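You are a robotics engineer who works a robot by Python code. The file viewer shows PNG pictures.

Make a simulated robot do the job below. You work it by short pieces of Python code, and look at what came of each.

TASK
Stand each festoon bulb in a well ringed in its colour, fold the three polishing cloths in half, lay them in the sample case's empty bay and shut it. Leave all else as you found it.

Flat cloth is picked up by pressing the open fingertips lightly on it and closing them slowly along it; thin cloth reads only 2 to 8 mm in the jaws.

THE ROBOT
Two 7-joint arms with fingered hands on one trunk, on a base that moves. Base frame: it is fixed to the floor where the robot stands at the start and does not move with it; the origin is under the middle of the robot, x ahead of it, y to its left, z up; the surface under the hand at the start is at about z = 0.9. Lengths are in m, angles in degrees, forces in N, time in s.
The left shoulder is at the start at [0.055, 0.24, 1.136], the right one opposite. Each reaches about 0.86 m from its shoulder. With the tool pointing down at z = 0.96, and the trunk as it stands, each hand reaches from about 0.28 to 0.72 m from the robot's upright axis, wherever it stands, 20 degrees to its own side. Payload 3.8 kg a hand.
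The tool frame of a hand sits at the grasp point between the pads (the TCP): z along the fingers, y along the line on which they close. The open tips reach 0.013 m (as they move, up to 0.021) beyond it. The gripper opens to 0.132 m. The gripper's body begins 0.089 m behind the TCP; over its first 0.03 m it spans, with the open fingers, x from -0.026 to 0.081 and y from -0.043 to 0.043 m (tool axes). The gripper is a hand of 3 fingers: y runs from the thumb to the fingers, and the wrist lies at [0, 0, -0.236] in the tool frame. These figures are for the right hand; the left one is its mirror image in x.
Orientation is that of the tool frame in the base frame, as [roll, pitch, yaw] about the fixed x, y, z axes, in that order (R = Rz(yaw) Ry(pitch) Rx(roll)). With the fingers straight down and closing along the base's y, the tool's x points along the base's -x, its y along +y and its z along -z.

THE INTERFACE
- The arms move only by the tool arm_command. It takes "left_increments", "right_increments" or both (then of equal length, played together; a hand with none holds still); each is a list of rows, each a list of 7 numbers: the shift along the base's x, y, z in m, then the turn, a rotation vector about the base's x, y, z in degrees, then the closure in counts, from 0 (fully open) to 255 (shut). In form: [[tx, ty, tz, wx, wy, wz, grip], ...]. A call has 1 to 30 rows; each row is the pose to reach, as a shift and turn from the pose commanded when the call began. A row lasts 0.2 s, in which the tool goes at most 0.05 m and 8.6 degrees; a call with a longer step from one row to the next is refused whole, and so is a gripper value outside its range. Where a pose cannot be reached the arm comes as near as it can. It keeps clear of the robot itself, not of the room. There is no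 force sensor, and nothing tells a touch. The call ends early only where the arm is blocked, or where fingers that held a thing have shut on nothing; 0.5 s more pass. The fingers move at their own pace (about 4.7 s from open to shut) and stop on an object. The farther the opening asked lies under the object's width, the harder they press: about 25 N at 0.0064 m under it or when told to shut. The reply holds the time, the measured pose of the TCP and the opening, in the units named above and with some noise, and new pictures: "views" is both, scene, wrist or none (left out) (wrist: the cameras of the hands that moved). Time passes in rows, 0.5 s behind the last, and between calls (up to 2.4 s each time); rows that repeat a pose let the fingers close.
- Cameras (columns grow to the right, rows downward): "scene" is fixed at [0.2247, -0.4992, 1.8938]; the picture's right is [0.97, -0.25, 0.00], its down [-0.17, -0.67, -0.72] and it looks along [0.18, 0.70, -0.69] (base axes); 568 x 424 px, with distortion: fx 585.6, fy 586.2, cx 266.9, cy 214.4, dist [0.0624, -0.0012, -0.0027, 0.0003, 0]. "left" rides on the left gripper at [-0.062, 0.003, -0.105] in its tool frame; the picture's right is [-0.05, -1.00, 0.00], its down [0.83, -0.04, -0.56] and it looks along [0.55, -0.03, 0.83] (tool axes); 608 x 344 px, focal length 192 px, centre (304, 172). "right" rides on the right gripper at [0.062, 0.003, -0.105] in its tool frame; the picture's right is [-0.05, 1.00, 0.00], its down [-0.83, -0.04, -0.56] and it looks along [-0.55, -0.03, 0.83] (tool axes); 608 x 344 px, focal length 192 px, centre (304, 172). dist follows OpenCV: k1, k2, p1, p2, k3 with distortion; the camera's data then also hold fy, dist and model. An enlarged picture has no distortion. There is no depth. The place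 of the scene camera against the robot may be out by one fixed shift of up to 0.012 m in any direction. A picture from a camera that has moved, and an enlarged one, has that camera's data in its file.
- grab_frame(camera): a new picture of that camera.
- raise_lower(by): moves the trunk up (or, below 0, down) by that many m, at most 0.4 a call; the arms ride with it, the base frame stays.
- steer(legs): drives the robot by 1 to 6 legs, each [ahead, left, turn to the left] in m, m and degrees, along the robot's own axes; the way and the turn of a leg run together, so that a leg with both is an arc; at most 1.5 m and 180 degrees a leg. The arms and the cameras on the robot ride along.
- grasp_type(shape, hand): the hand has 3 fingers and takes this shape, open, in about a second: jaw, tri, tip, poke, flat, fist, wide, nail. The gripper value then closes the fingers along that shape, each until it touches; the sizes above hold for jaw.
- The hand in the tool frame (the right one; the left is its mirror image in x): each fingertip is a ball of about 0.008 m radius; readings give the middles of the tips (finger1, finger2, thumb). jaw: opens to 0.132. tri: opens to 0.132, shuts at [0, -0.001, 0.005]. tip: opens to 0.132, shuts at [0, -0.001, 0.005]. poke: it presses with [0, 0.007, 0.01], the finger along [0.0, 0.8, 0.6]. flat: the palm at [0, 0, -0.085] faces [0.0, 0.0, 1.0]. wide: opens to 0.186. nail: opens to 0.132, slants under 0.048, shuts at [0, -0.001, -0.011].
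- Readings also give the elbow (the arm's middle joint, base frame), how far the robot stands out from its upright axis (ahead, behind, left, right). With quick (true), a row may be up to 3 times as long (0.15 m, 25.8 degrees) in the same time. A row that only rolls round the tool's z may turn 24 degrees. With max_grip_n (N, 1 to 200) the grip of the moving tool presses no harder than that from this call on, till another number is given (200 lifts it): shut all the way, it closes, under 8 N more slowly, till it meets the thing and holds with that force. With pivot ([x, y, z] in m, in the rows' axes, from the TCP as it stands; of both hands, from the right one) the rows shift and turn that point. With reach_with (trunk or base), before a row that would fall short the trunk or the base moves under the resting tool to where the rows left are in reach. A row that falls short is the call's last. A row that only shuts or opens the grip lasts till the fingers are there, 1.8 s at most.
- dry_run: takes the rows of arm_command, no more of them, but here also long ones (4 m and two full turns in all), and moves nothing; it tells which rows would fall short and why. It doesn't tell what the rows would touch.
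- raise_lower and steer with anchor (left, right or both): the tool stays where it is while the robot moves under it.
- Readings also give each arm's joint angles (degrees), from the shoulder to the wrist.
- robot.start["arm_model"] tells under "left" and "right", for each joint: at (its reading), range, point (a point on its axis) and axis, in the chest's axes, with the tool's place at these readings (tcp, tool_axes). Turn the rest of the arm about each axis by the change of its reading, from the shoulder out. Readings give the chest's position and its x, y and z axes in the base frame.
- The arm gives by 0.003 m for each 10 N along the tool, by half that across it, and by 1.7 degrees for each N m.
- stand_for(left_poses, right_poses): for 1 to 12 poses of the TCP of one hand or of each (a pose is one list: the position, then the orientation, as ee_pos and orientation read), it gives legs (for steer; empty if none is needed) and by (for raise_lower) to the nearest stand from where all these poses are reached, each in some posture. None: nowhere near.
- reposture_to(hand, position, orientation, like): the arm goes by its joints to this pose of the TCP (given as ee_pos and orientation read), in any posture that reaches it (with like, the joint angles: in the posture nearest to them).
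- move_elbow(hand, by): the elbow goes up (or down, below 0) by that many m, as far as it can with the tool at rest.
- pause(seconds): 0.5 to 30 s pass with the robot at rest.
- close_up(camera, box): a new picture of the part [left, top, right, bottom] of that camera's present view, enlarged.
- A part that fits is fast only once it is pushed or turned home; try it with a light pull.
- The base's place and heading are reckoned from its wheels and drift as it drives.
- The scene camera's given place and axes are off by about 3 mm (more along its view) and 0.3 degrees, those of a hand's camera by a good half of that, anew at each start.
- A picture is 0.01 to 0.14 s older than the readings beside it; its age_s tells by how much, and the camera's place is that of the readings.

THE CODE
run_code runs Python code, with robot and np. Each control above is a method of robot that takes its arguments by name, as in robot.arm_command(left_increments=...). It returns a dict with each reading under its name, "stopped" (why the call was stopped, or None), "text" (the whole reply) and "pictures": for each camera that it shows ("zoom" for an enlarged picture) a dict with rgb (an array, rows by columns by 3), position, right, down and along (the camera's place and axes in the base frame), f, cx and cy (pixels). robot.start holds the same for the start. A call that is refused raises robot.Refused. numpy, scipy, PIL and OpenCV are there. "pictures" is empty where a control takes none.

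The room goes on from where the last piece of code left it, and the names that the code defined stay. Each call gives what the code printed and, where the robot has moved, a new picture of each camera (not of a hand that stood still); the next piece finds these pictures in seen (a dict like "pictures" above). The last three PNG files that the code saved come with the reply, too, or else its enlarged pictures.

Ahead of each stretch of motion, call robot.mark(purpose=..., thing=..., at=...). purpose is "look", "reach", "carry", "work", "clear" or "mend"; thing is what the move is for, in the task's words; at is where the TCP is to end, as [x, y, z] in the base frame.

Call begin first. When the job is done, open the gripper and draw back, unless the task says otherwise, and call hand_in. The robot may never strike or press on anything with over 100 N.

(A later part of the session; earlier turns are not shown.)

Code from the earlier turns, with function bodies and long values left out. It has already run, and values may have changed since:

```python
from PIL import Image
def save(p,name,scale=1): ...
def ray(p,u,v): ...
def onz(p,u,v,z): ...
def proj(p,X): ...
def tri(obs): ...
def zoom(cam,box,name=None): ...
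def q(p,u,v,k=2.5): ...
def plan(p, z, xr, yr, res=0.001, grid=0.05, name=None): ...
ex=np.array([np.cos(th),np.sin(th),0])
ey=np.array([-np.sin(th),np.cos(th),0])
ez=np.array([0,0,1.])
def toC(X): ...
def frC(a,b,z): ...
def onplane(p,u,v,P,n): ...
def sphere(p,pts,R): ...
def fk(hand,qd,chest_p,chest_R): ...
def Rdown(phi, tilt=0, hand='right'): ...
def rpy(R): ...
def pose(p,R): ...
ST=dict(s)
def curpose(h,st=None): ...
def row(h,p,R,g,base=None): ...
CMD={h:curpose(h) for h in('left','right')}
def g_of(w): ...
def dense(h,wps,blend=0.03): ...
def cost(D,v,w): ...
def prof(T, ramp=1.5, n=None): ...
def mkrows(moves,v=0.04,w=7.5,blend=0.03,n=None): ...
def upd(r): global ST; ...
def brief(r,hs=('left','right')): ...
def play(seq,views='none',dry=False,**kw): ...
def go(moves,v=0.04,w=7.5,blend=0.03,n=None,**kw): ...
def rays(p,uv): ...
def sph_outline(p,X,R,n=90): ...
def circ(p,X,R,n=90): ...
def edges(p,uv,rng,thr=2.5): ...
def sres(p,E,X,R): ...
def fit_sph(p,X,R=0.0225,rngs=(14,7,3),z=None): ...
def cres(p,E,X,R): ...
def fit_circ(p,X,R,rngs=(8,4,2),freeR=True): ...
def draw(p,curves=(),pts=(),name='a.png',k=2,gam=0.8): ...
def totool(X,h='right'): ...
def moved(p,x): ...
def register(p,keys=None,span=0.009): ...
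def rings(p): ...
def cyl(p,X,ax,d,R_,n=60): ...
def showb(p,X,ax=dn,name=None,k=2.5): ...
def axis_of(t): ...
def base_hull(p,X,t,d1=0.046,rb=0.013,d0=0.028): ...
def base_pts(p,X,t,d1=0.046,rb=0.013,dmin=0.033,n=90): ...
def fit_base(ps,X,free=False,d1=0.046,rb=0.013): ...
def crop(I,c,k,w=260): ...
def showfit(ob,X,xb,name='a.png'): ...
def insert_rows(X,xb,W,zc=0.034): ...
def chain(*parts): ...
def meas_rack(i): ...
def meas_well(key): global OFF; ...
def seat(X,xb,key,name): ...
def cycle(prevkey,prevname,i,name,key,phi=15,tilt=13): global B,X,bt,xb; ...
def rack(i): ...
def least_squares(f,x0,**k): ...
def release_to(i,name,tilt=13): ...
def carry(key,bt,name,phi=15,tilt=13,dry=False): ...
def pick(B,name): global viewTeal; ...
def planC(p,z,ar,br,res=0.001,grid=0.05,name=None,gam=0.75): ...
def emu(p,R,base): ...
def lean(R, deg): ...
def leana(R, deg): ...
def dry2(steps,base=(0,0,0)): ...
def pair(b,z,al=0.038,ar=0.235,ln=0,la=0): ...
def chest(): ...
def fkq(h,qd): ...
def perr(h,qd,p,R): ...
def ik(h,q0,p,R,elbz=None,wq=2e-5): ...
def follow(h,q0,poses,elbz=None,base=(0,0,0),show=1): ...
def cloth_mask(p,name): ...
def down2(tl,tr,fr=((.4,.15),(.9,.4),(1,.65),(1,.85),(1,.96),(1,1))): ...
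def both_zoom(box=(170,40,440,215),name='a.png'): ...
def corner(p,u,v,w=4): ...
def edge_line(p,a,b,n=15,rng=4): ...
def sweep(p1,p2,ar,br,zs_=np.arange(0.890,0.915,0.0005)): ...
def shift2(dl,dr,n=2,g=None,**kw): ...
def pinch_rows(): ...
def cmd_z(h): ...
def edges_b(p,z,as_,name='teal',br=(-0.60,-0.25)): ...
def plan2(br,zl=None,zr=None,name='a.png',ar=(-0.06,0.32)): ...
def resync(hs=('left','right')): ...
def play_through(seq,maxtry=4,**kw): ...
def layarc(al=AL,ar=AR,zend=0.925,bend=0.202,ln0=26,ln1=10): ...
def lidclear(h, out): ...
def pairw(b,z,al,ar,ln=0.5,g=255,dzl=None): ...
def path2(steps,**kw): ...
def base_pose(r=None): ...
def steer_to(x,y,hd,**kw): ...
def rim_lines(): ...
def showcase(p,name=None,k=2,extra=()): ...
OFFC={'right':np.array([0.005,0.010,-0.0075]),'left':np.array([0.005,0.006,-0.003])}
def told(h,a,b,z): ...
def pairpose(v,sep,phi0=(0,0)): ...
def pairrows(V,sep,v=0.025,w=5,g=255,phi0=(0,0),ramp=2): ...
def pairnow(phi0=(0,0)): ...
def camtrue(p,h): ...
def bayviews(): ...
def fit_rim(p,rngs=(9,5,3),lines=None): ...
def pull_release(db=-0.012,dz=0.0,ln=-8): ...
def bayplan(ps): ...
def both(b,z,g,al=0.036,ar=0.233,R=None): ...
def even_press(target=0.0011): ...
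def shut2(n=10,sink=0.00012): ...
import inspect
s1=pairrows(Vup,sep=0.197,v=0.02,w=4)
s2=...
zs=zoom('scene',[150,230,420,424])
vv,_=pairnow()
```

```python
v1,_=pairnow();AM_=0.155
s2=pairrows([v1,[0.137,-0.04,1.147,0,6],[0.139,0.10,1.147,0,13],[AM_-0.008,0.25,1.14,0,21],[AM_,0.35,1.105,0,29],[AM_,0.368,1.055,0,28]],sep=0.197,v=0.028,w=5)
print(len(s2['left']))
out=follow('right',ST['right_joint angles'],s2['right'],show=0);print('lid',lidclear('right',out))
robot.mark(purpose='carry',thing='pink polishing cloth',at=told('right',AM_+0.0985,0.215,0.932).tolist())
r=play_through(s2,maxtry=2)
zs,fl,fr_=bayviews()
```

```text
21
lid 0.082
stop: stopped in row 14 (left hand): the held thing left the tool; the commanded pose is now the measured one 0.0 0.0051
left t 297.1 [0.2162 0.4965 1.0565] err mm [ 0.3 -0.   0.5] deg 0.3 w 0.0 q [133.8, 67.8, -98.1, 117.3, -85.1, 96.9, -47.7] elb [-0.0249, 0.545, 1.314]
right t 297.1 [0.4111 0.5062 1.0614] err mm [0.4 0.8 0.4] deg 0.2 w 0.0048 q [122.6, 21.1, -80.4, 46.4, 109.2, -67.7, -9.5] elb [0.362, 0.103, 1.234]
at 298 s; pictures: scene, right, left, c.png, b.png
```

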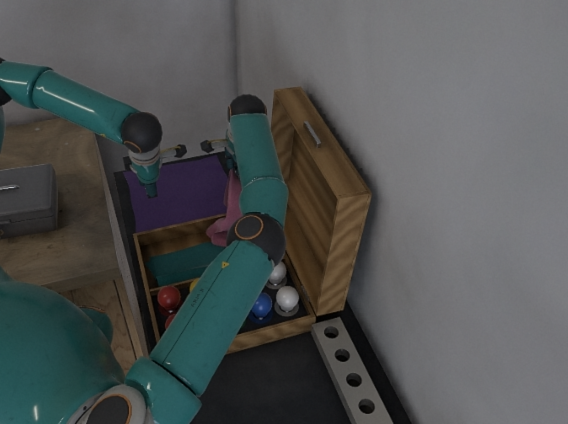

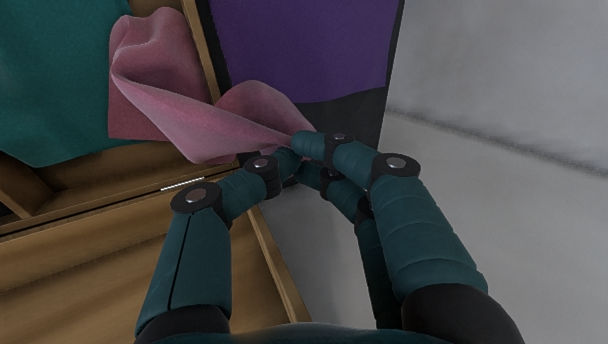

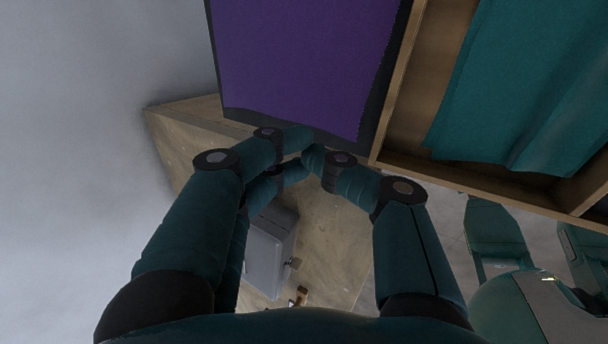

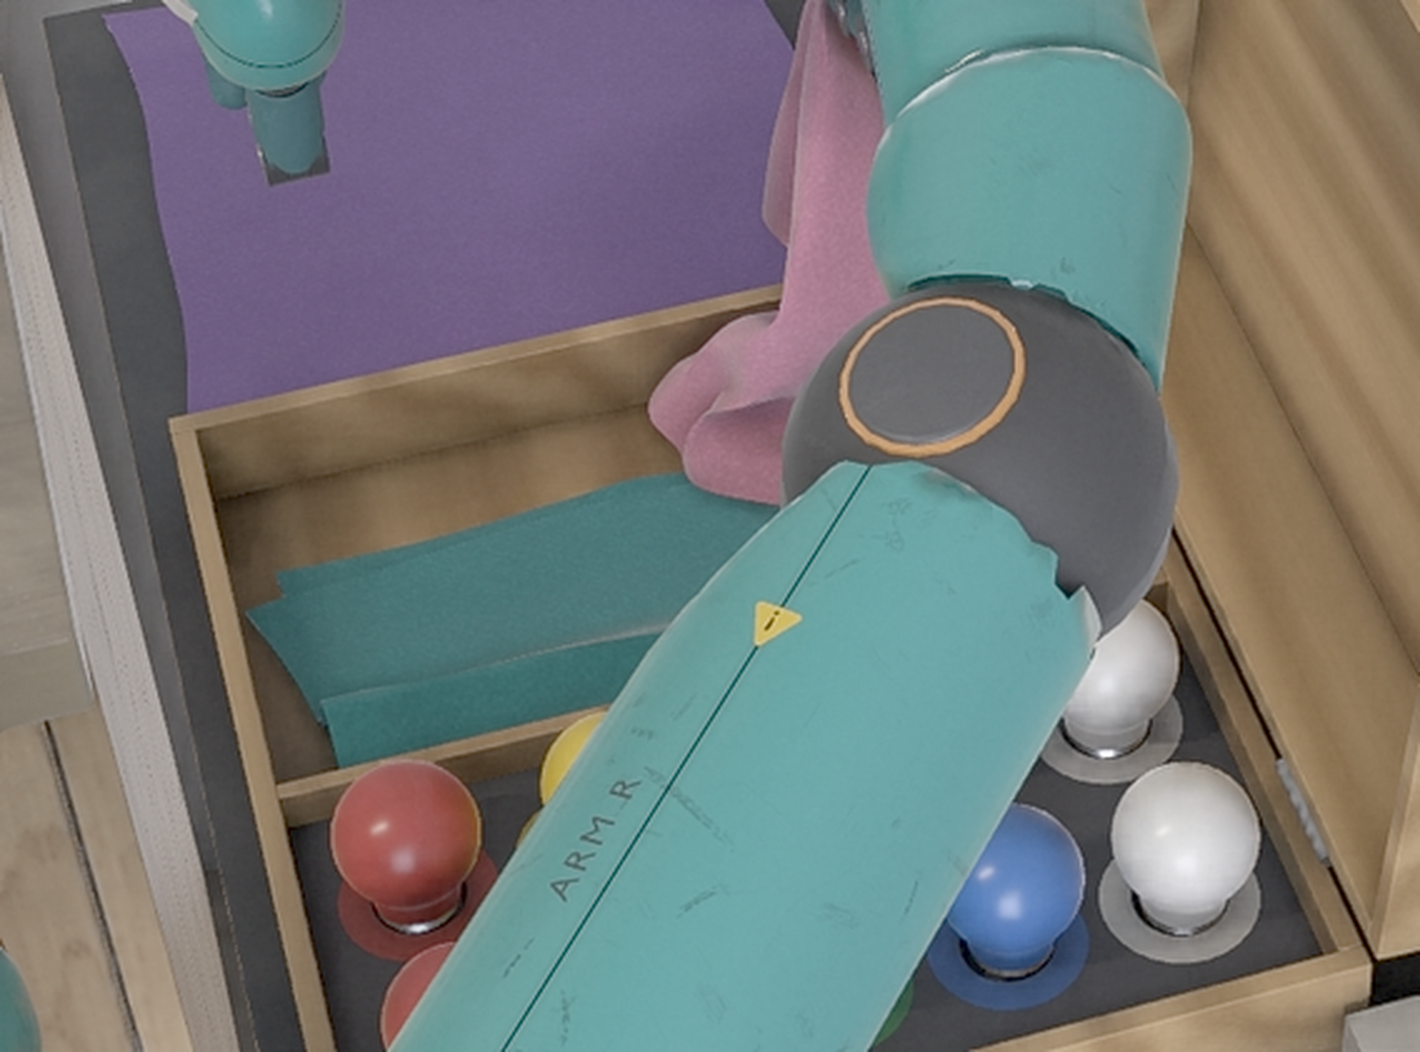

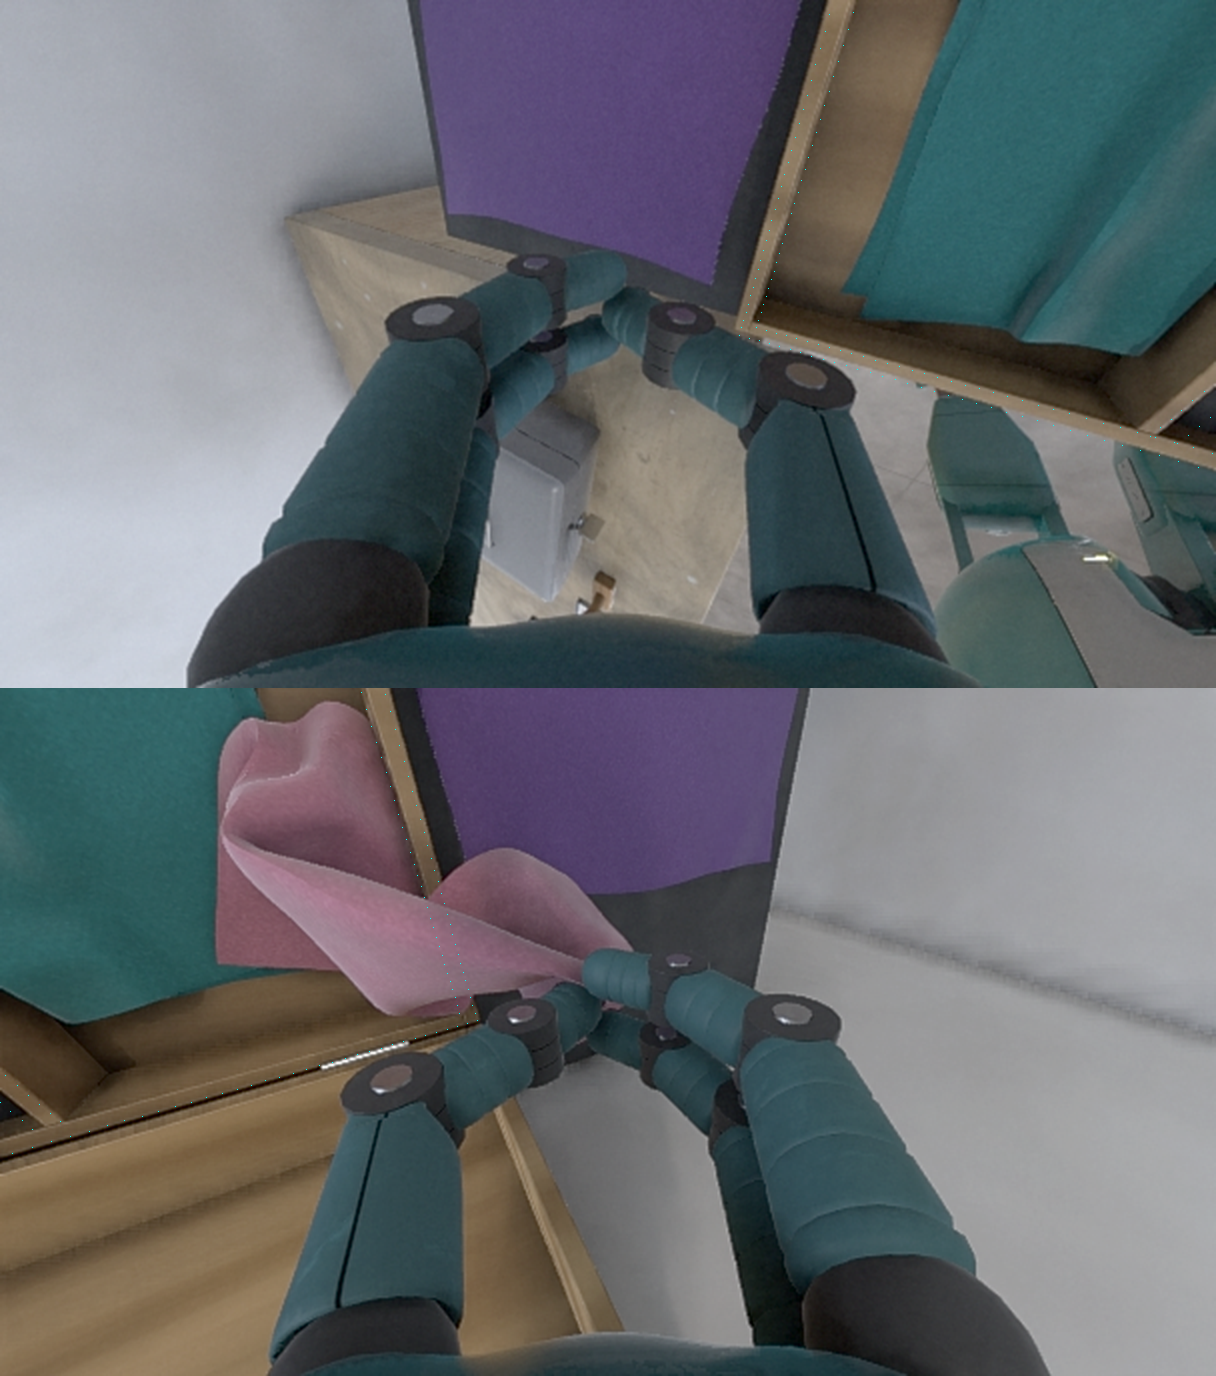

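```python
z1=zoom('right',[200,70,380,200]);draw(z1,name='a.png',k=2,gam=.6)
print(ST['chest position'],ST['chest axes'],ST['trunk travel left (down, up)'],ST['right_fingertips'])
am=robot.start['arm_model']
for h in am: print(h,[ (j['range']) for j in am[h]['joints']] if 'joints' in am[h] else am[h])
```

```text
[-0.029, 0.0573, 1.1402] [[0.7981, 0.5173, -0.309], [-0.5439, 0.8392, 0.0], [0.2593, 0.168, 0.9511]] [-0.435, 0.046] [[0.0124, 0.0008, 0.0019], [-0.0122, -0.0016, 0.0051], [0.0006, -0.0111, 0.0011]]
left {'at': [53.39, 135.7, -1.73, 111.88, -36.75, 105.16, -59.81], 'range': [[-66.0, 170.0], [-23.0, 147.0], [-147.0, 147.0], [2.0, 144.0], [-164.0, 164.0], [-115.0, 115.0], [-172.0, 172.0]], 'point': [[0.02, 0.1739, 0.0], [0.0364, 0.2405, 0.0079], [-0.0007, 0.3135, 0.0593], [-0.0689, 0.4775, 0.2016], [-0.0045, 0.4497, 0.2725], [0.1404, 0.3517, 0.3743], [0.1572, 0.3519, 0.3219]], 'axis': [[0.0, -0.9553, -0.2955], [0.5964, -0.2372, 0.7668], [0.3832, -0.7553, -0.5317], [0.687, 0.6178, -0.3825], [-0.7157, 0.4844, -0.5031], [0.4754, 0.8656, 0.1571], [-0.3066, -0.0044, 0.9518]], 'slides': [False, False, False, False, False, False, False], 'tcp': [0.2128, 0.3527, 0.1493], 'tool_axes': [[-0.9518, -0.0026, -0.3066], [-0.0038, 1.0, 0.0034], [0.3066, 0.0044, -0.9518]]}
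right {'at': [108.63, 26.09, -63.32, 89.36, 92.18, -100.62, -3.63], 'range': [[-66.0, 170.0], [-23.0, 147.0], [-147.0, 147.0], [2.0, 144.0], [-164.0, 164.0], [-115.0, 115.0], [-172.0, 172.0]], 'point': [[0.02, -0.1739, 0.0], [0.0393, -0.235, 0.0257], [0.1299, -0.2402, 0.0593], [0.3408, -0.2235, 0.1432], [0.3683, -0.132, 0.1717], [0.3679, 0.0666, 0.2104], [0.385, 0.0665, 0.1582]], 'axis': [[0.0, -0.9553, 0.2955], [0.3194, -0.28, -0.9053], [0.9362, -0.0546, 0.3472], [-0.3512, -0.1801, 0.9188], [-0.0019, 0.9815, 0.1917], [0.949, -0.0587, 0.3099], [0.3103, -0.0016, -0.9506]], 'slides': [False, False, False, False, False, False, False], 'tcp': [0.4413, 0.0663, -0.0142], 'tool_axes': [[-0.9506, -0.0046, -0.3103], [-0.0039, 1.0, -0.0029], [0.3103, -0.0016, -0.9506]]}
at 298 s; pictures: a.png
```

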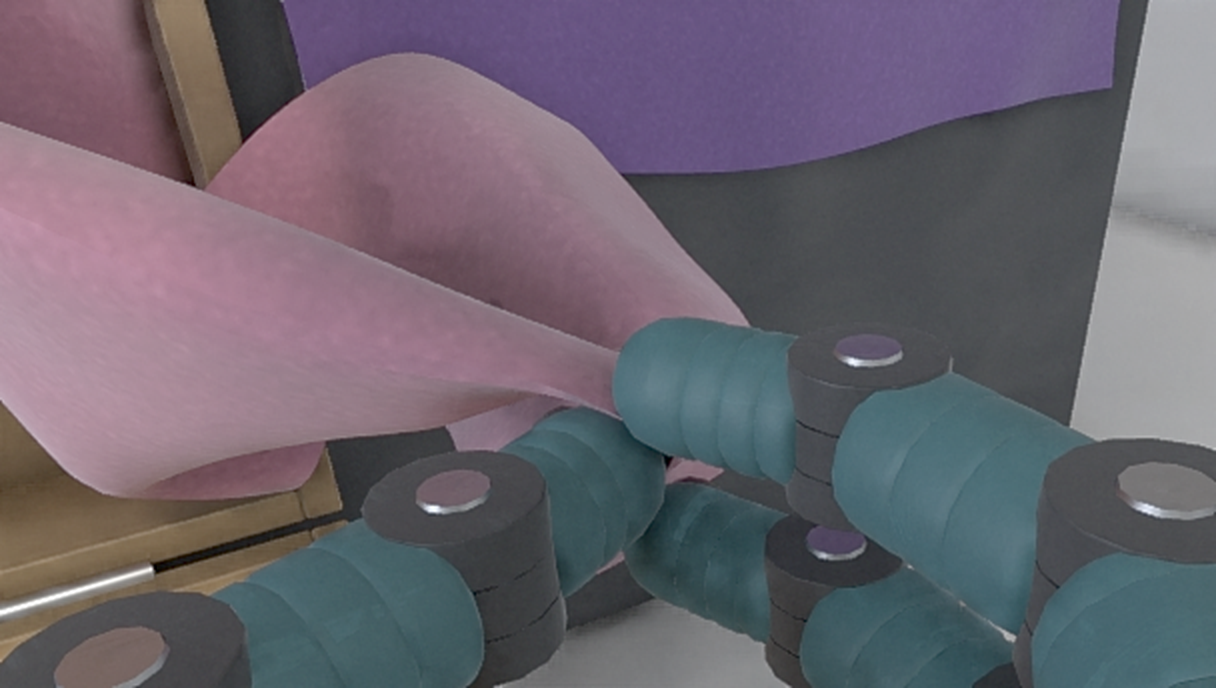

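```python
print(toC(CMD['right'][0])+OFFC['right'],toC(CMD['left'][0])+OFFC['left'])
PH=42
dirv=lambda ph: np.cos(np.radians(ph))*ex+np.sin(np.radians(ph))*ey
F=np.array([0.18,0.41,1.225])
wr=[(told('right',0.24,0.36,1.12),lean(Rdown(10,12,'right'),20),255),(told('right',0.205,0.37,1.2),lean(Rdown(28,38,'right'),8),255),(told('right',*F),Rdown(PH,55,'right'),255)]
pl=told('left',F[0],F[1],1.03)-dirv(PH)*0.10
wl=[(told('left',0.04,0.365,1.065),lean(Rdown(10,-12,'left'),20),120),(told('left',0.05,0.35,1.07),lean(Rdown(28,-36,'left'),8),g_of(0.07)),(pl+[0,0,0.03],Rdown(PH,-55,'left'),g_of(0.07))]
sq=mkrows({'left':wl,'right':wr},v=0.018,w=5)
print(len(sq['left']))
oo={}
for h in('left','right'):
    oo[h]=follow(h,ST[h+'_joint angles'],sq[h],show=4);print(h,'lid',lidclear(h,oo[h]))
def pts(h,o,x):
    P=o[1];p,R=x[:2];S=[P[3]+(P[5]-P[3])*t for t in np.linspace(0,1,8)]+[p-R[:,2]*t for t in np.linspace(0,0.236,9)]+[p-R[:,2]*0.105+R[:,0]*(0.062 if h=='right' else -0.062)]
    return np.array(S)
def gap(oo,sq): return [round(float(np.linalg.norm(pts('left',a,x)[:,None]-pts('right',b,y)[None],axis=2).min()),3) for a,b,x,y in zip(oo['left'],oo['right'],sq['left'],sq['right'])]
print(gap(oo,sq))
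print(play(sq,dry=True))
```

```text
[0.2535 0.368  1.055 ] [0.0565 0.368  1.055 ]
24
l 0 [0.22 0.5  1.06] [134.  68. -98. 118. -85.  97. -47.] elb [-0.03  0.55  1.31] err 0.0
l 4 [0.21 0.5  1.06] [134.  72. -97. 121. -86.  94. -44.] elb [-0.05  0.55  1.31] err 0.0
l 8 [0.21 0.49 1.06] [134.  76. -96. 124. -86.  91. -42.] elb [-0.07  0.56  1.31] err 0.0
l 12 [0.2  0.49 1.07] [134.  80. -95. 127. -87.  88. -39.] elb [-0.09  0.56  1.31] err 0.0
l 16 [0.21 0.48 1.07] [133.  86. -93. 138. -99.  81. -19.] elb [-0.12  0.57  1.3 ] err 0.0
l 20 [0.24 0.48 1.07] [ 129.   81.  -94.  144. -118.   83.    8.] elb [-0.09  0.57  1.29] err 0.0
l 23 [0.27 0.47 1.06] [ 126.   72.  -95.  142. -128.   91.   23.] elb [-0.04  0.57  1.28] err 0.0
left lid 0.277
r 0 [0.41 0.5  1.06] [123.  21. -81.  47. 109. -68.  -9.] elb [0.36 0.1  1.24] err 0.0
r 4 [0.4  0.5  1.11] [130.  19. -83.  47. 106. -73. -10.] elb [0.34 0.11 1.27] err 0.0
r 8 [0.39 0.5  1.14] [136.  18. -86.  49. 102. -76. -11.] elb [0.32 0.11 1.3 ] err 0.0
r 12 [0.38 0.5  1.18] [141.  18. -89.  54.  97. -75. -11.] elb [0.3  0.11 1.32] err 0.0
r 16 [0.36 0.51 1.2 ] [146.  16. -91.  57.  91. -75. -13.] elb [0.28 0.11 1.34] err 0.0
r 20 [0.34 0.53 1.22] [148.  16. -92.  61.  86. -69. -15.] elb [0.27 0.11 1.35] err 0.0
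r 23 [0.33 0.54 1.23] [149.  15. -93.  62.  82. -66. -17.] elb [0.27 0.11 1.35] err 0.0
right lid 0.087
[0.071, 0.069, 0.068, 0.068, 0.069, 0.07, 0.07, 0.07, 0.07, 0.069, 0.069, 0.069, 0.069, 0.07, 0.071, 0.072, 0.073, 0.075, 0.077, 0.073, 0.07, 0.07, 0.072, 0.073]
24 rows: every row is in reach
left fingertips at the last pose, as now bent (base frame): [[0.272, 0.483, 1.068], [0.262, 0.474, 1.049], [0.271, 0.471, 1.06]]
right fingertips at the last pose, as now bent (base frame): [[0.33, 0.539, 1.22], [0.343, 0.55, 1.238], [0.343, 0.536, 1.23]]
{'stopped': None, 'text': 'every row is in reach\nleft fingertips at the last pose, as now bent (base frame): [[0.272, 0.483, 1.068], [0.262, 0.474, 1.049], [0.271, 0.471, 1.06]]\nright fingertips at the last pose, as now bent (base frame): [[0.33, 0.539, 1.22], [0.343, 0.55, 1.238], [0.343, 0.536, 1.23]]', 'every row is in reach': '', 'left fingertips at the last pose, as now bent (base frame)': [[0.272, 0.483, 1.068], [0.262, 0.474, 1.049], [0.271, 0.471, 1.06]], 'right fingertips at the last pose, as now bent (base frame)': [[0.33, 0.539, 1.22], [0.343, 0.55, 1.238], [0.343, 0.536, 1.23]], 'pictures': {}}
at 298 s; pictures: scene
```

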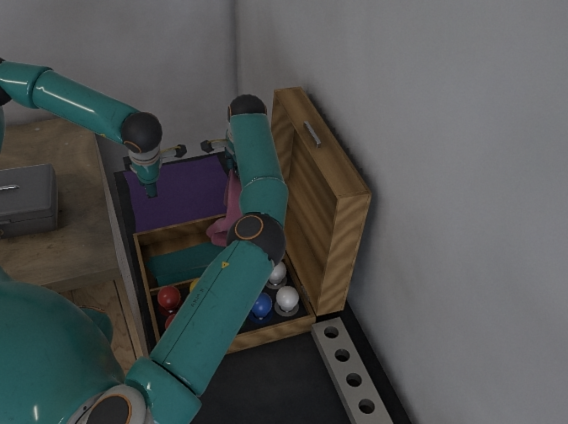

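```python
robot.mark(purpose='mend',thing='pink polishing cloth',at=wr[-1][0].tolist())
r=play_through(sq,maxtry=1)
zs=zoom('scene',[130,90,320,300]);draw(zs,name='c.png',k=2.5,gam=.6)
fl=robot.grab_frame(camera='left')['pictures']['left'];fr_=robot.grab_frame(camera='right')['pictures']['right']
T=Image.new('RGB',(1216,688*2));T.paste(draw(fl,name=None,k=2,gam=.7),(0,0));T.paste(draw(fr_,name=None,k=2,gam=.7),(0,688));T.save('b.png')
```

```text
left t 302.9 [0.2662 0.4742 1.062 ] err mm [-0.3 -0.5  1. ] deg 0.1 w 0.0691 q [126.7, 71.8, -95.9, 141.8, -128.1, 90.2, 23.5] elb [-0.0409, 0.5639, 1.2881]
right t 302.9 [0.3346 0.5434 1.2318] err mm [-0.2  0.6  0.8] deg 0.3 w 0.0044 q [148.1, 15.4, -92.0, 62.3, 80.9, -66.9, -16.4] elb [0.267, 0.1141, 1.349]
at 304 s; pictures: scene, right, left, c.png, b.png
```

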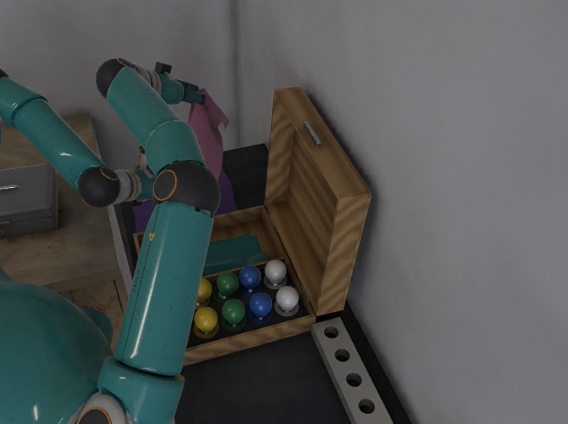

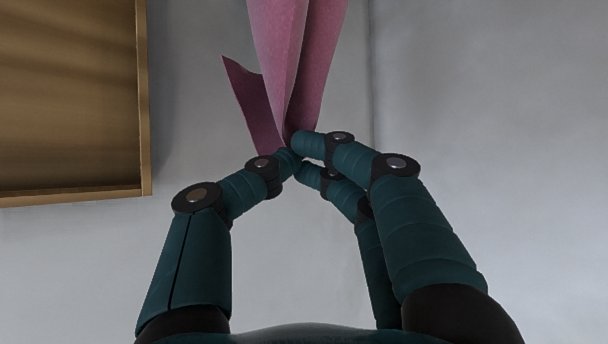

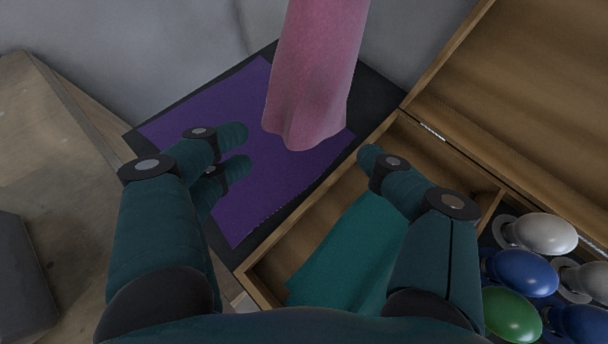

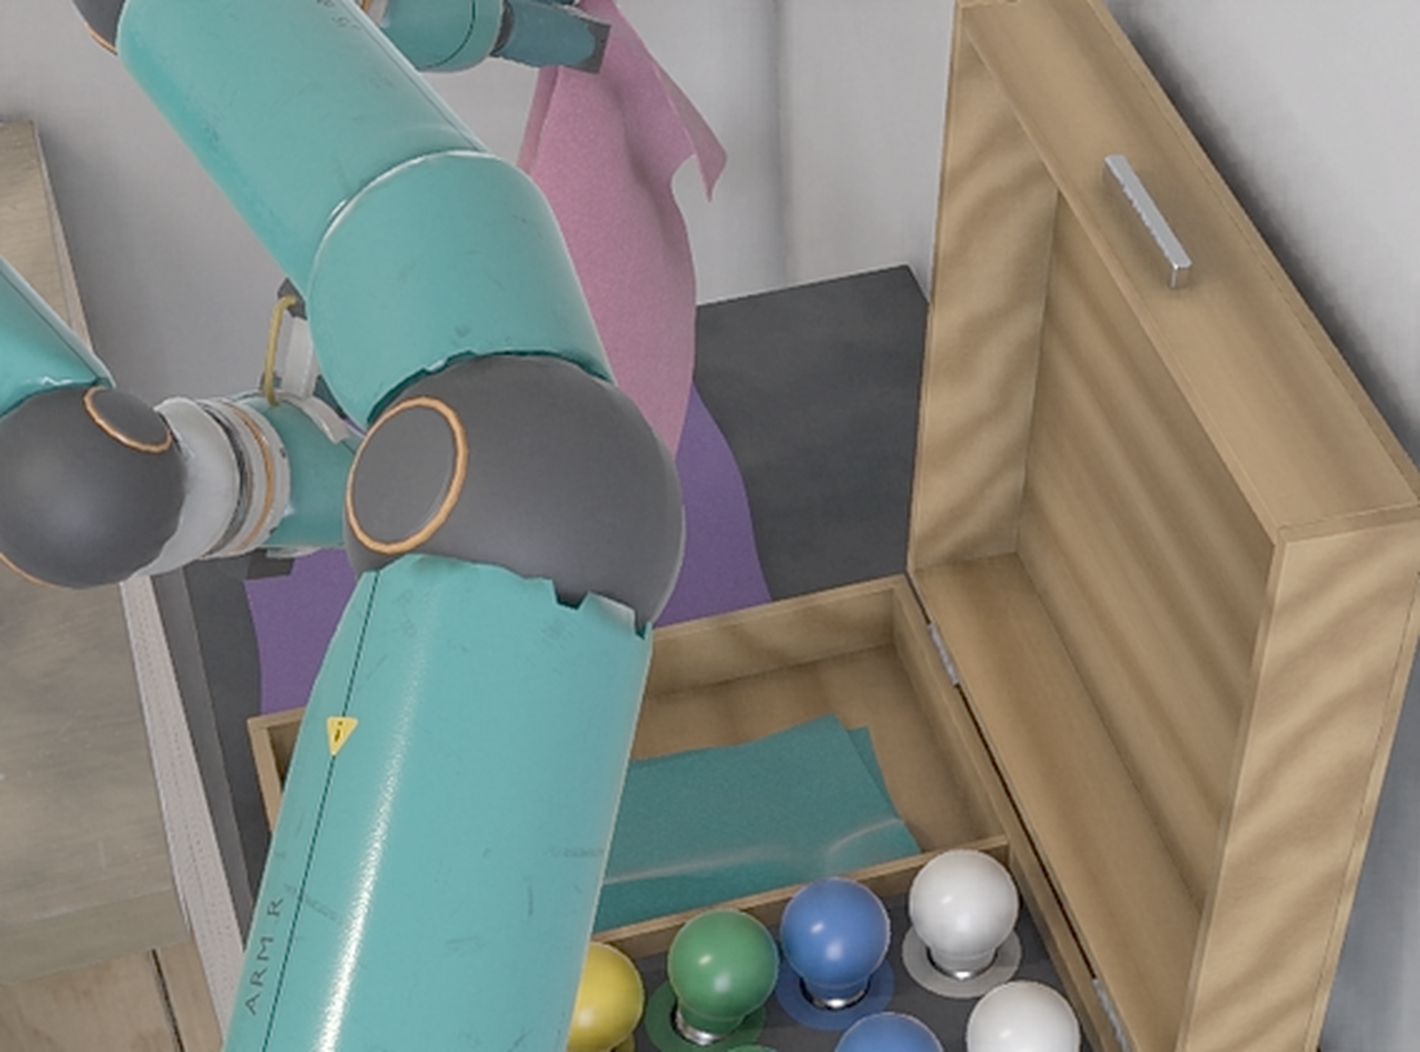

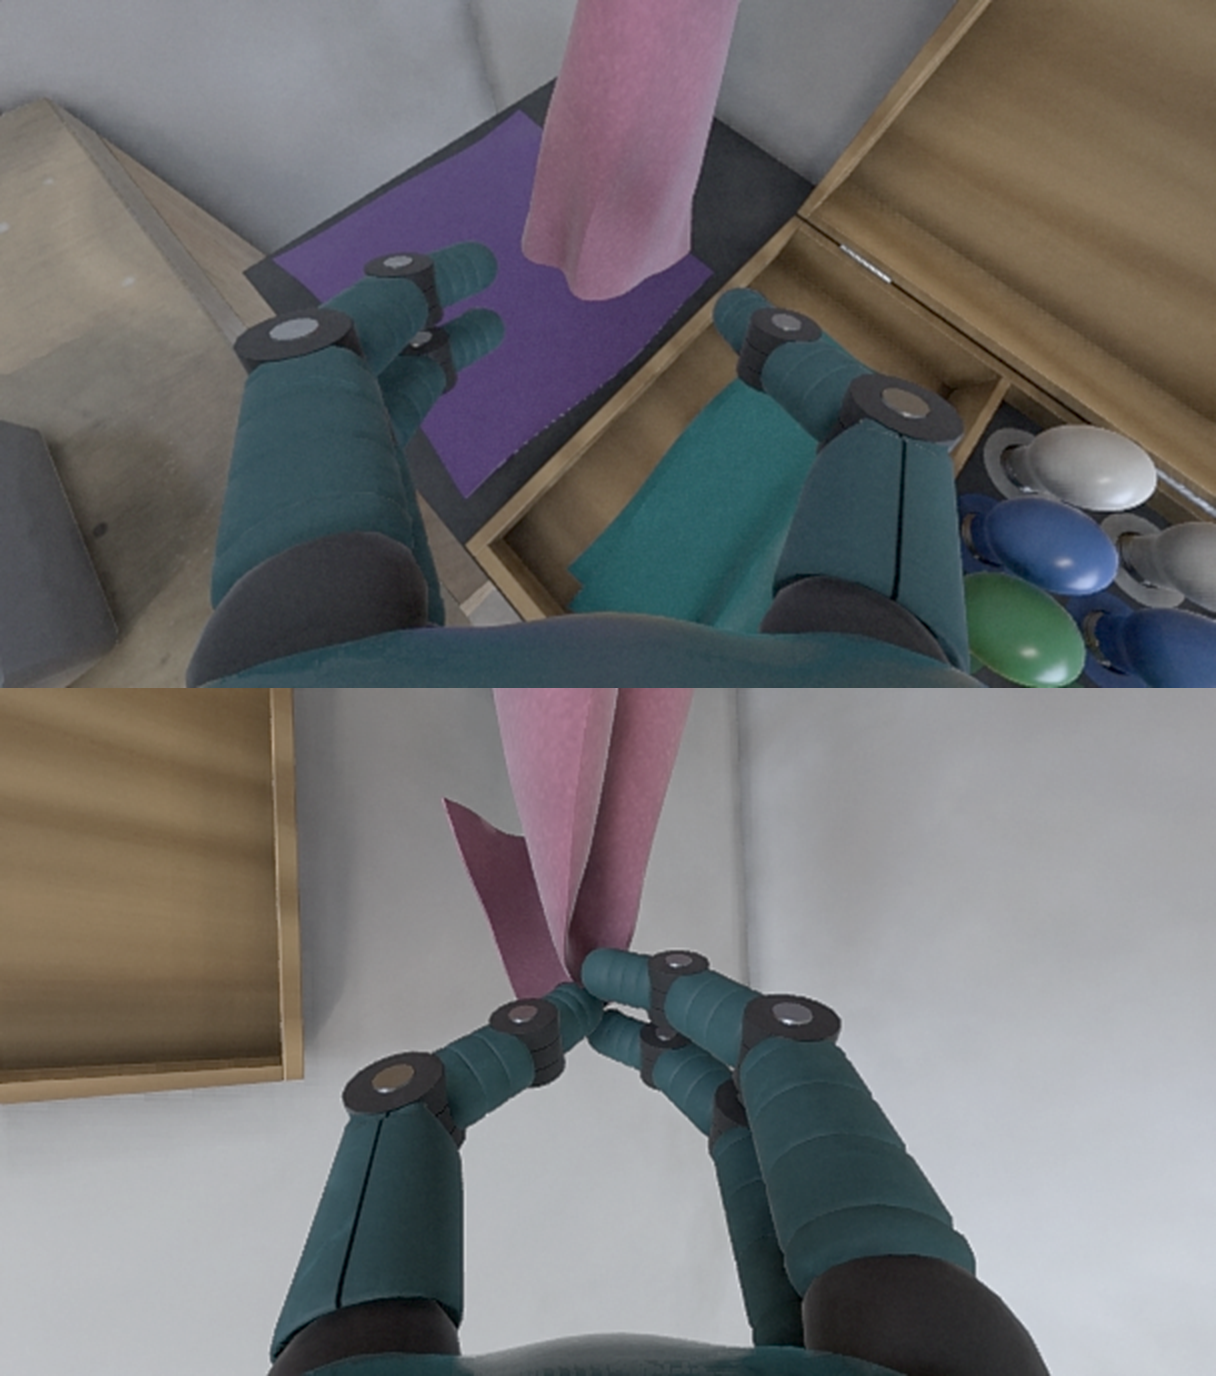

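```python
zl=zoom('left',[230,50,390,170]);draw(zl,name='a.png',k=2,gam=.7)
zs=zoom('scene',[170,70,260,190]);draw(zs,name='c.png',k=2,gam=.6)
print(zl['position'],zl['along'])
for ez_ in(1.2,1.28,1.36,1.40,1.45):
    qq,P,e=ik('right',ST['right_joint angles'],*CMD['right'],elbz=ez_);print(ez_,qq.round(0),toC(P[3]).round(3),toC(P[5]).round(3),round(e,4))
```

```text
[0.2293 0.4415 1.1734] [ 0.2723  0.2378 -0.9324]
1.2 [119.  -1. -33.  61.  23. -96. -39.] [0.102 0.029 1.201] [0.032 0.268 1.366] 0.0
1.28 [133.  12. -64.  62.  55. -84. -24.] [ 0.116 -0.005  1.28 ] [0.032 0.268 1.366] 0.0
1.36 [151.  15. -98.  62.  87. -63. -16.] [ 0.071 -0.028  1.36 ] [0.032 0.268 1.366] 0.0
1.4 [ 167.    8. -127.   62.  120.  -45.  -22.] [-0.004 -0.027  1.396] [0.032 0.268 1.366] 0.0001
1.45 [ 170.    6. -134.   62.  129.  -41.  -25.] [-0.024 -0.025  1.399] [0.032 0.267 1.366] 0.0013
at 304 s; pictures: a.png, c.png
```

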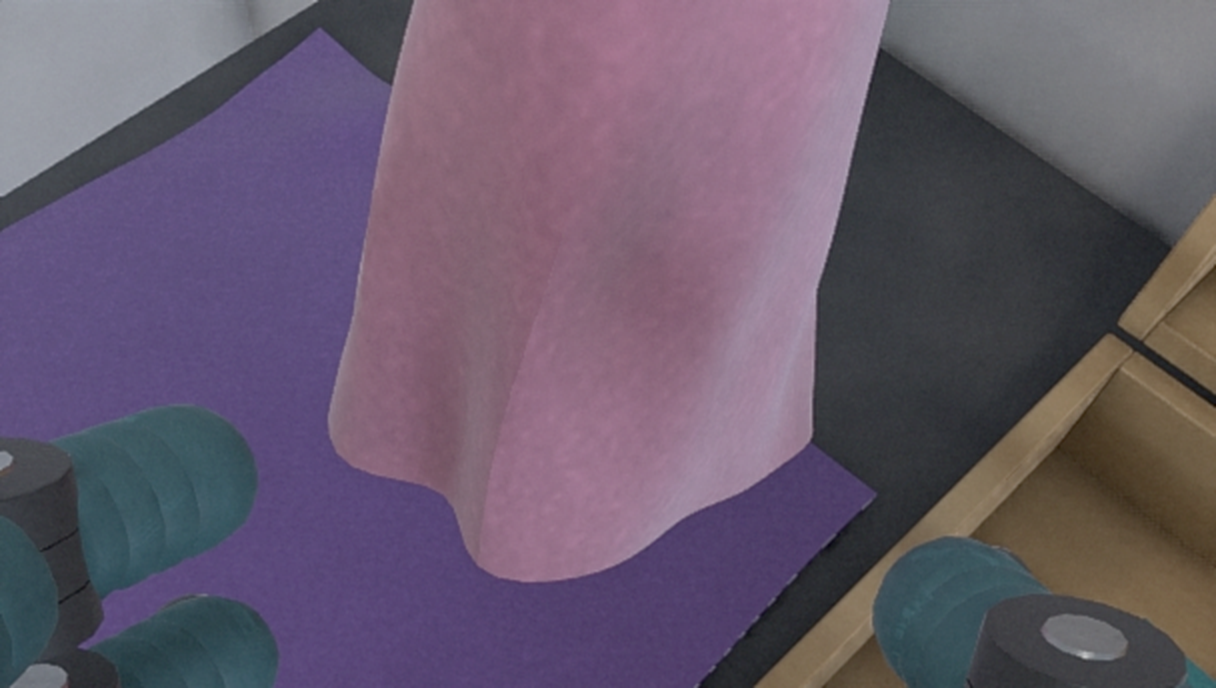

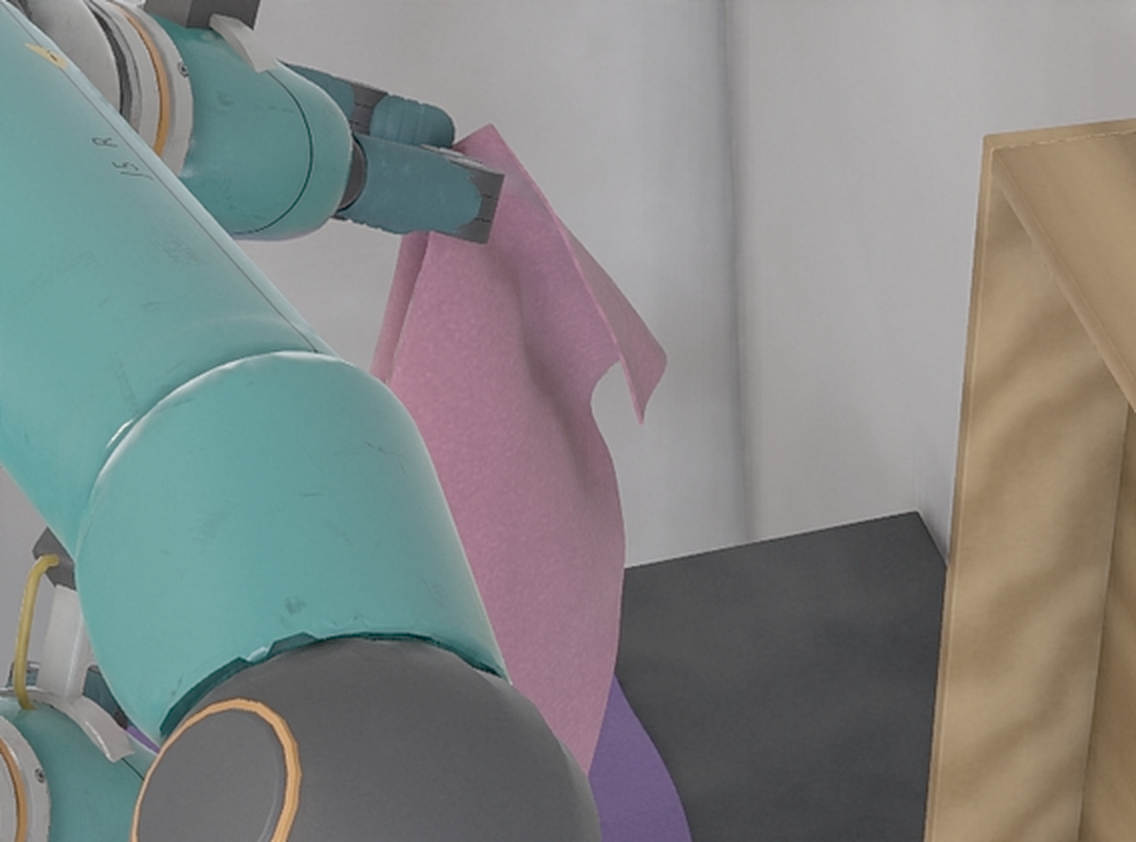

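```python
Fp=curpose('right')[0]+ex*OFFC['right'][0]+ey*OFFC['right'][1]+ez*OFFC['right'][2]-(ex*OFFC['left'][0]+ey*OFFC['left'][1]+ez*OFFC['left'][2])
def onsphere(p,u,v,C,Rr):
    o,d=ray(p,u,v);d=d/np.linalg.norm(d);b=(C-o)@d;t=b+np.sqrt(b*b-(C-o)@(C-o)+Rr**2);return o+d*t
U=dirv(PH);Wv=dirv(PH+90)
def loc(P): d=P-Fp;return np.array([d@U,d@Wv,P[2]]).round(4)
for uv in[(330,425),(345,460),(440,492),(480,568),(540,581),(620,565),(690,517),(750,488),(812,440)]:
    print(uv,[loc(onsphere(*q(zl,*uv,k=2),Fp,L)) for L in(0.225,0.235)])
print('left tcp',loc(curpose('left')[0]),'cam',loc(np.array(zl['position'])),'F',Fp)
```

```text
(330, 425) [array([-0.0367,  0.0422,  1.0089]), array([-0.0292,  0.0448,  0.998 ])]
(345, 460) [array([-0.0442,  0.0387,  1.0096]), array([-0.037 ,  0.0412,  0.9984])]
(440, 492) [array([-0.0489,  0.0221,  1.0083]), array([-0.0418,  0.0235,  0.9967])]
(480, 568) [array([-0.0651,  0.0141,  1.0119]), array([-0.0587,  0.015 ,  0.9997])]
(540, 581) [array([-0.067 ,  0.0042,  1.0121]), array([-0.0607,  0.0043,  0.9998])]
(620, 565) [array([-0.0628, -0.0089,  1.0109]), array([-0.0563, -0.0098,  0.9989])]
(690, 517) [array([-0.0518, -0.021 ,  1.0089]), array([-0.0449, -0.0227,  0.9972])]
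(750, 488) [array([-0.0453, -0.0316,  1.0087]), array([-0.0382, -0.0339,  0.9974])]
(812, 440) [array([-0.0348, -0.043 ,  1.0087]), array([-0.0273, -0.046 ,  0.998 ])]
left tcp [-1.008e-01 -6.000e-04  1.062e+00] cam [-0.15    0.0027  1.1734] F [0.3364143  0.54651582 1.2268    ]
at 304 s; pictures: none, as the robot has not moved
```

```python
def unloc(u,w,z): P=Fp+U*u+Wv*w;return np.array([P[0],P[1],z])
zl0=zl
tg=unloc(-0.078,0.002,1.028)
robot.mark(purpose='mend',thing='pink polishing cloth',at=unloc(-0.02,0.002,1.022).tolist())
sq=mkrows({'left':[(tg,Rdown(PH,-70,'left'),g_of(0.034))]},v=0.015,w=3,n=8)
follow('left',ST['left_joint angles'],sq['left'],show=3)
r=play_through(sq,maxtry=1)
zl=zoom('left',[200,30,420,200]);draw(zl,name='a.png',k=2,gam=.7)
```

```text
l 0 [0.27 0.48 1.06] [ 126.   71.  -96.  142. -130.   91.   24.] elb [-0.04  0.56  1.28] err 0.0
l 3 [0.27 0.48 1.04] [ 122.   69. -101.  143. -143.   95.   29.] elb [-0.02  0.57  1.27] err 0.0
l 6 [0.28 0.49 1.03] [ 118.   66. -105.  143. -156.  100.   33.] elb [-0.01  0.57  1.25] err 0.0
l 7 [0.28 0.49 1.03] [ 117.   65. -106.  143. -157.  100.   33.] elb [-0.    0.57  1.24] err 0.0
left t 306.7 [0.2806 0.4926 1.0276] err mm [ 0.3  0.3 -0.4] deg 0.2 w 0.0339 q [118.3, 65.3, -106.4, 143.1, -156.7, 99.7, 33.6] elb [-0.0039, 0.568, 1.246]
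at 307 s; pictures: scene, left, a.png
```

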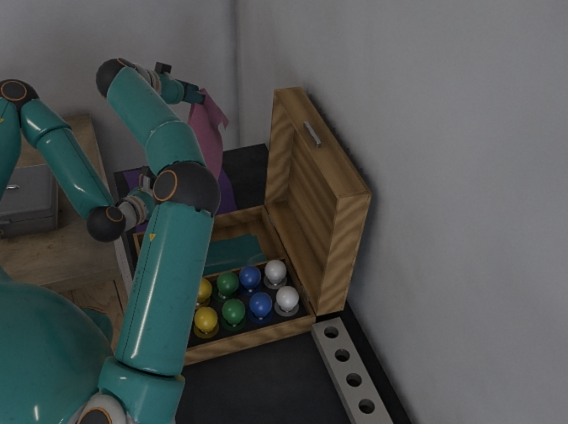

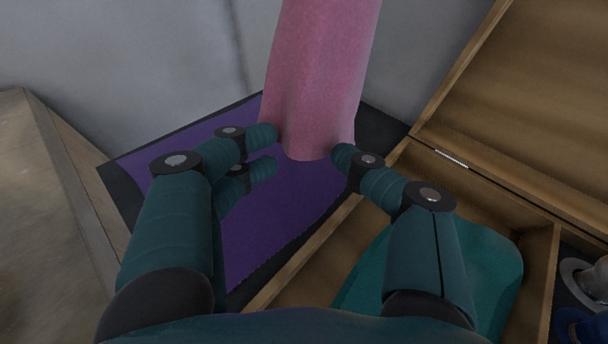

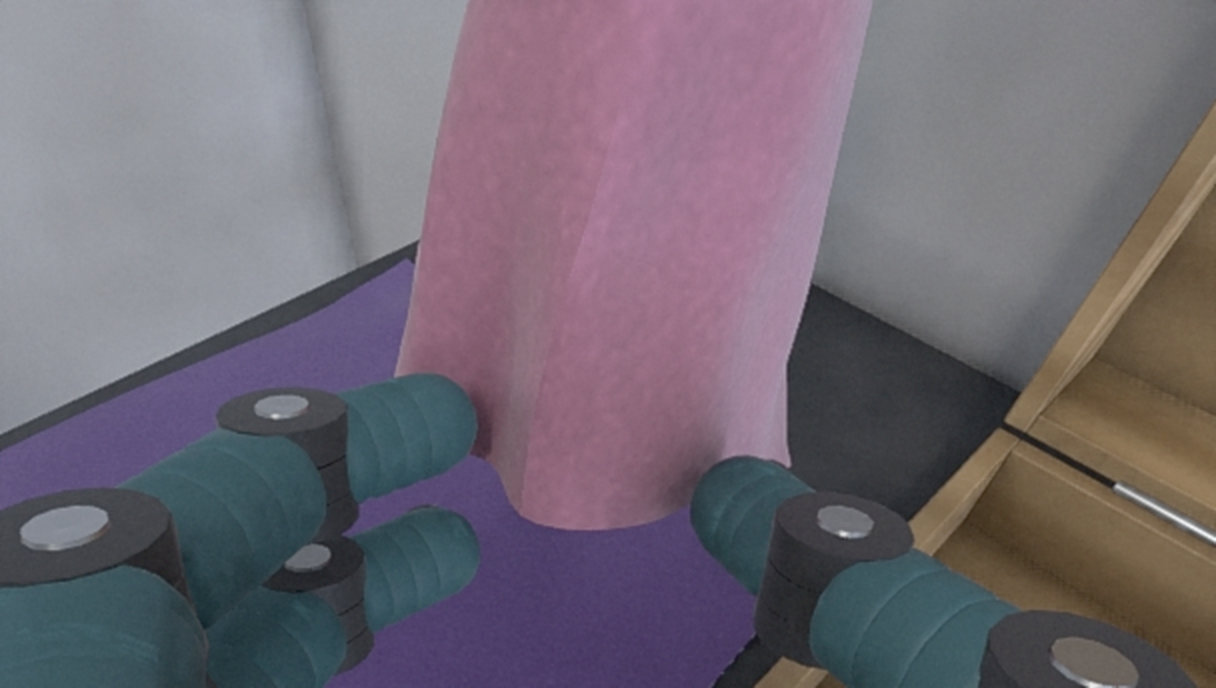

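```python
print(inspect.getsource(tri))
for a_,b_ in[((540,581),(580,529)),((480,568),(524,515)),((440,492),(490,460)),((812,440),(790,465))]:
    t=tri(q(zl0,*a_,k=2),q(zl,*b_,k=2));print(loc(t[0] if isinstance(t,tuple) else t),t[1] if isinstance(t,tuple) else '')
print(ST['left_fingertips']);pL,RL=curpose('left');print([loc(pL+RL@np.array(f)) for f in ST['left_fingertips']])
```

```text
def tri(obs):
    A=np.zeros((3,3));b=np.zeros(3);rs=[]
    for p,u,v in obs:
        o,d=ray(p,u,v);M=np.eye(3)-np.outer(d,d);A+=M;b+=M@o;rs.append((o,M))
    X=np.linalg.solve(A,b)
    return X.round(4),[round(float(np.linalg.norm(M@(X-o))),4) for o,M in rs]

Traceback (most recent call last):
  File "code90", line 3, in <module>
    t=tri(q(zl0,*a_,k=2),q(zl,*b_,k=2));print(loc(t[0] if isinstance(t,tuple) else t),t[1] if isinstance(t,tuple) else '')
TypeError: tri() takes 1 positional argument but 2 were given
at 307 s; pictures: none, as the robot has not moved
```

```python
for a_,b_ in[((540,581),(580,529)),((480,568),(524,515)),((440,492),(490,460)),((812,440),(790,465))]:
    t=tri([q(zl0,*a_,k=2),q(zl,*b_,k=2)]);print(loc(t[0]),t[1], loc(onsphere(*q(zl,*b_,k=2),Fp,0.23)))
print(ST['left_fingertips']);pL,RL=curpose('left');print([loc(pL+RL@np.array(f)) for f in ST['left_fingertips']])
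```

```text
[-0.0747  0.0035  1.0266] [0.0006, 0.0006] [-0.0558  0.0021  1.0037]
[-0.0737  0.0124  1.0283] [0.0006, 0.0006] [-0.0525  0.0133  1.0033]
[-0.0595  0.0192  1.0256] [0.0008, 0.0008] [-0.0351  0.0218  1.0005]
[-0.022  -0.0481  0.9903] [0.0001, 0.0001] [-0.0352 -0.0428  1.0036]
[[-0.0123, 0.0253, 0.0057], [0.012, 0.0247, 0.0055], [-0.0006, -0.0261, 0.0039]]
[array([-0.068 ,  0.0273,  1.0371]), array([-0.0765,  0.0266,  1.0144]), array([-0.0737, -0.0241,  1.0269])]
at 307 s; pictures: none, as the robot has not moved
```

```python
zl2=zoom('left',[200,30,420,200]);draw(zl2,name='a.png',k=2,gam=.7)
print(zl2['position'],zl['position'],zl0['position'],zl2.get('age_s'))
zs=zoom('scene',[120,130,260,250]);draw(zs,name='c.png',k=2,gam=.6)
for nm,p in(('0',zl0),('1',zl)):
    print(nm,[toC(onz(*q(p,*uv,k=2),0.897)).round(4) for uv in ([(320,28)] if nm=='0' else [(408,260)])])
```

```text
[0.2244 0.4408 1.1225] [0.2244 0.4408 1.1225] [0.2293 0.4415 1.1734] 0.028
0 [array([0.2679, 0.604 , 0.897 ])]
1 [array([0.2682, 0.6015, 0.897 ])]
at 307 s; pictures: a.png, c.png
```

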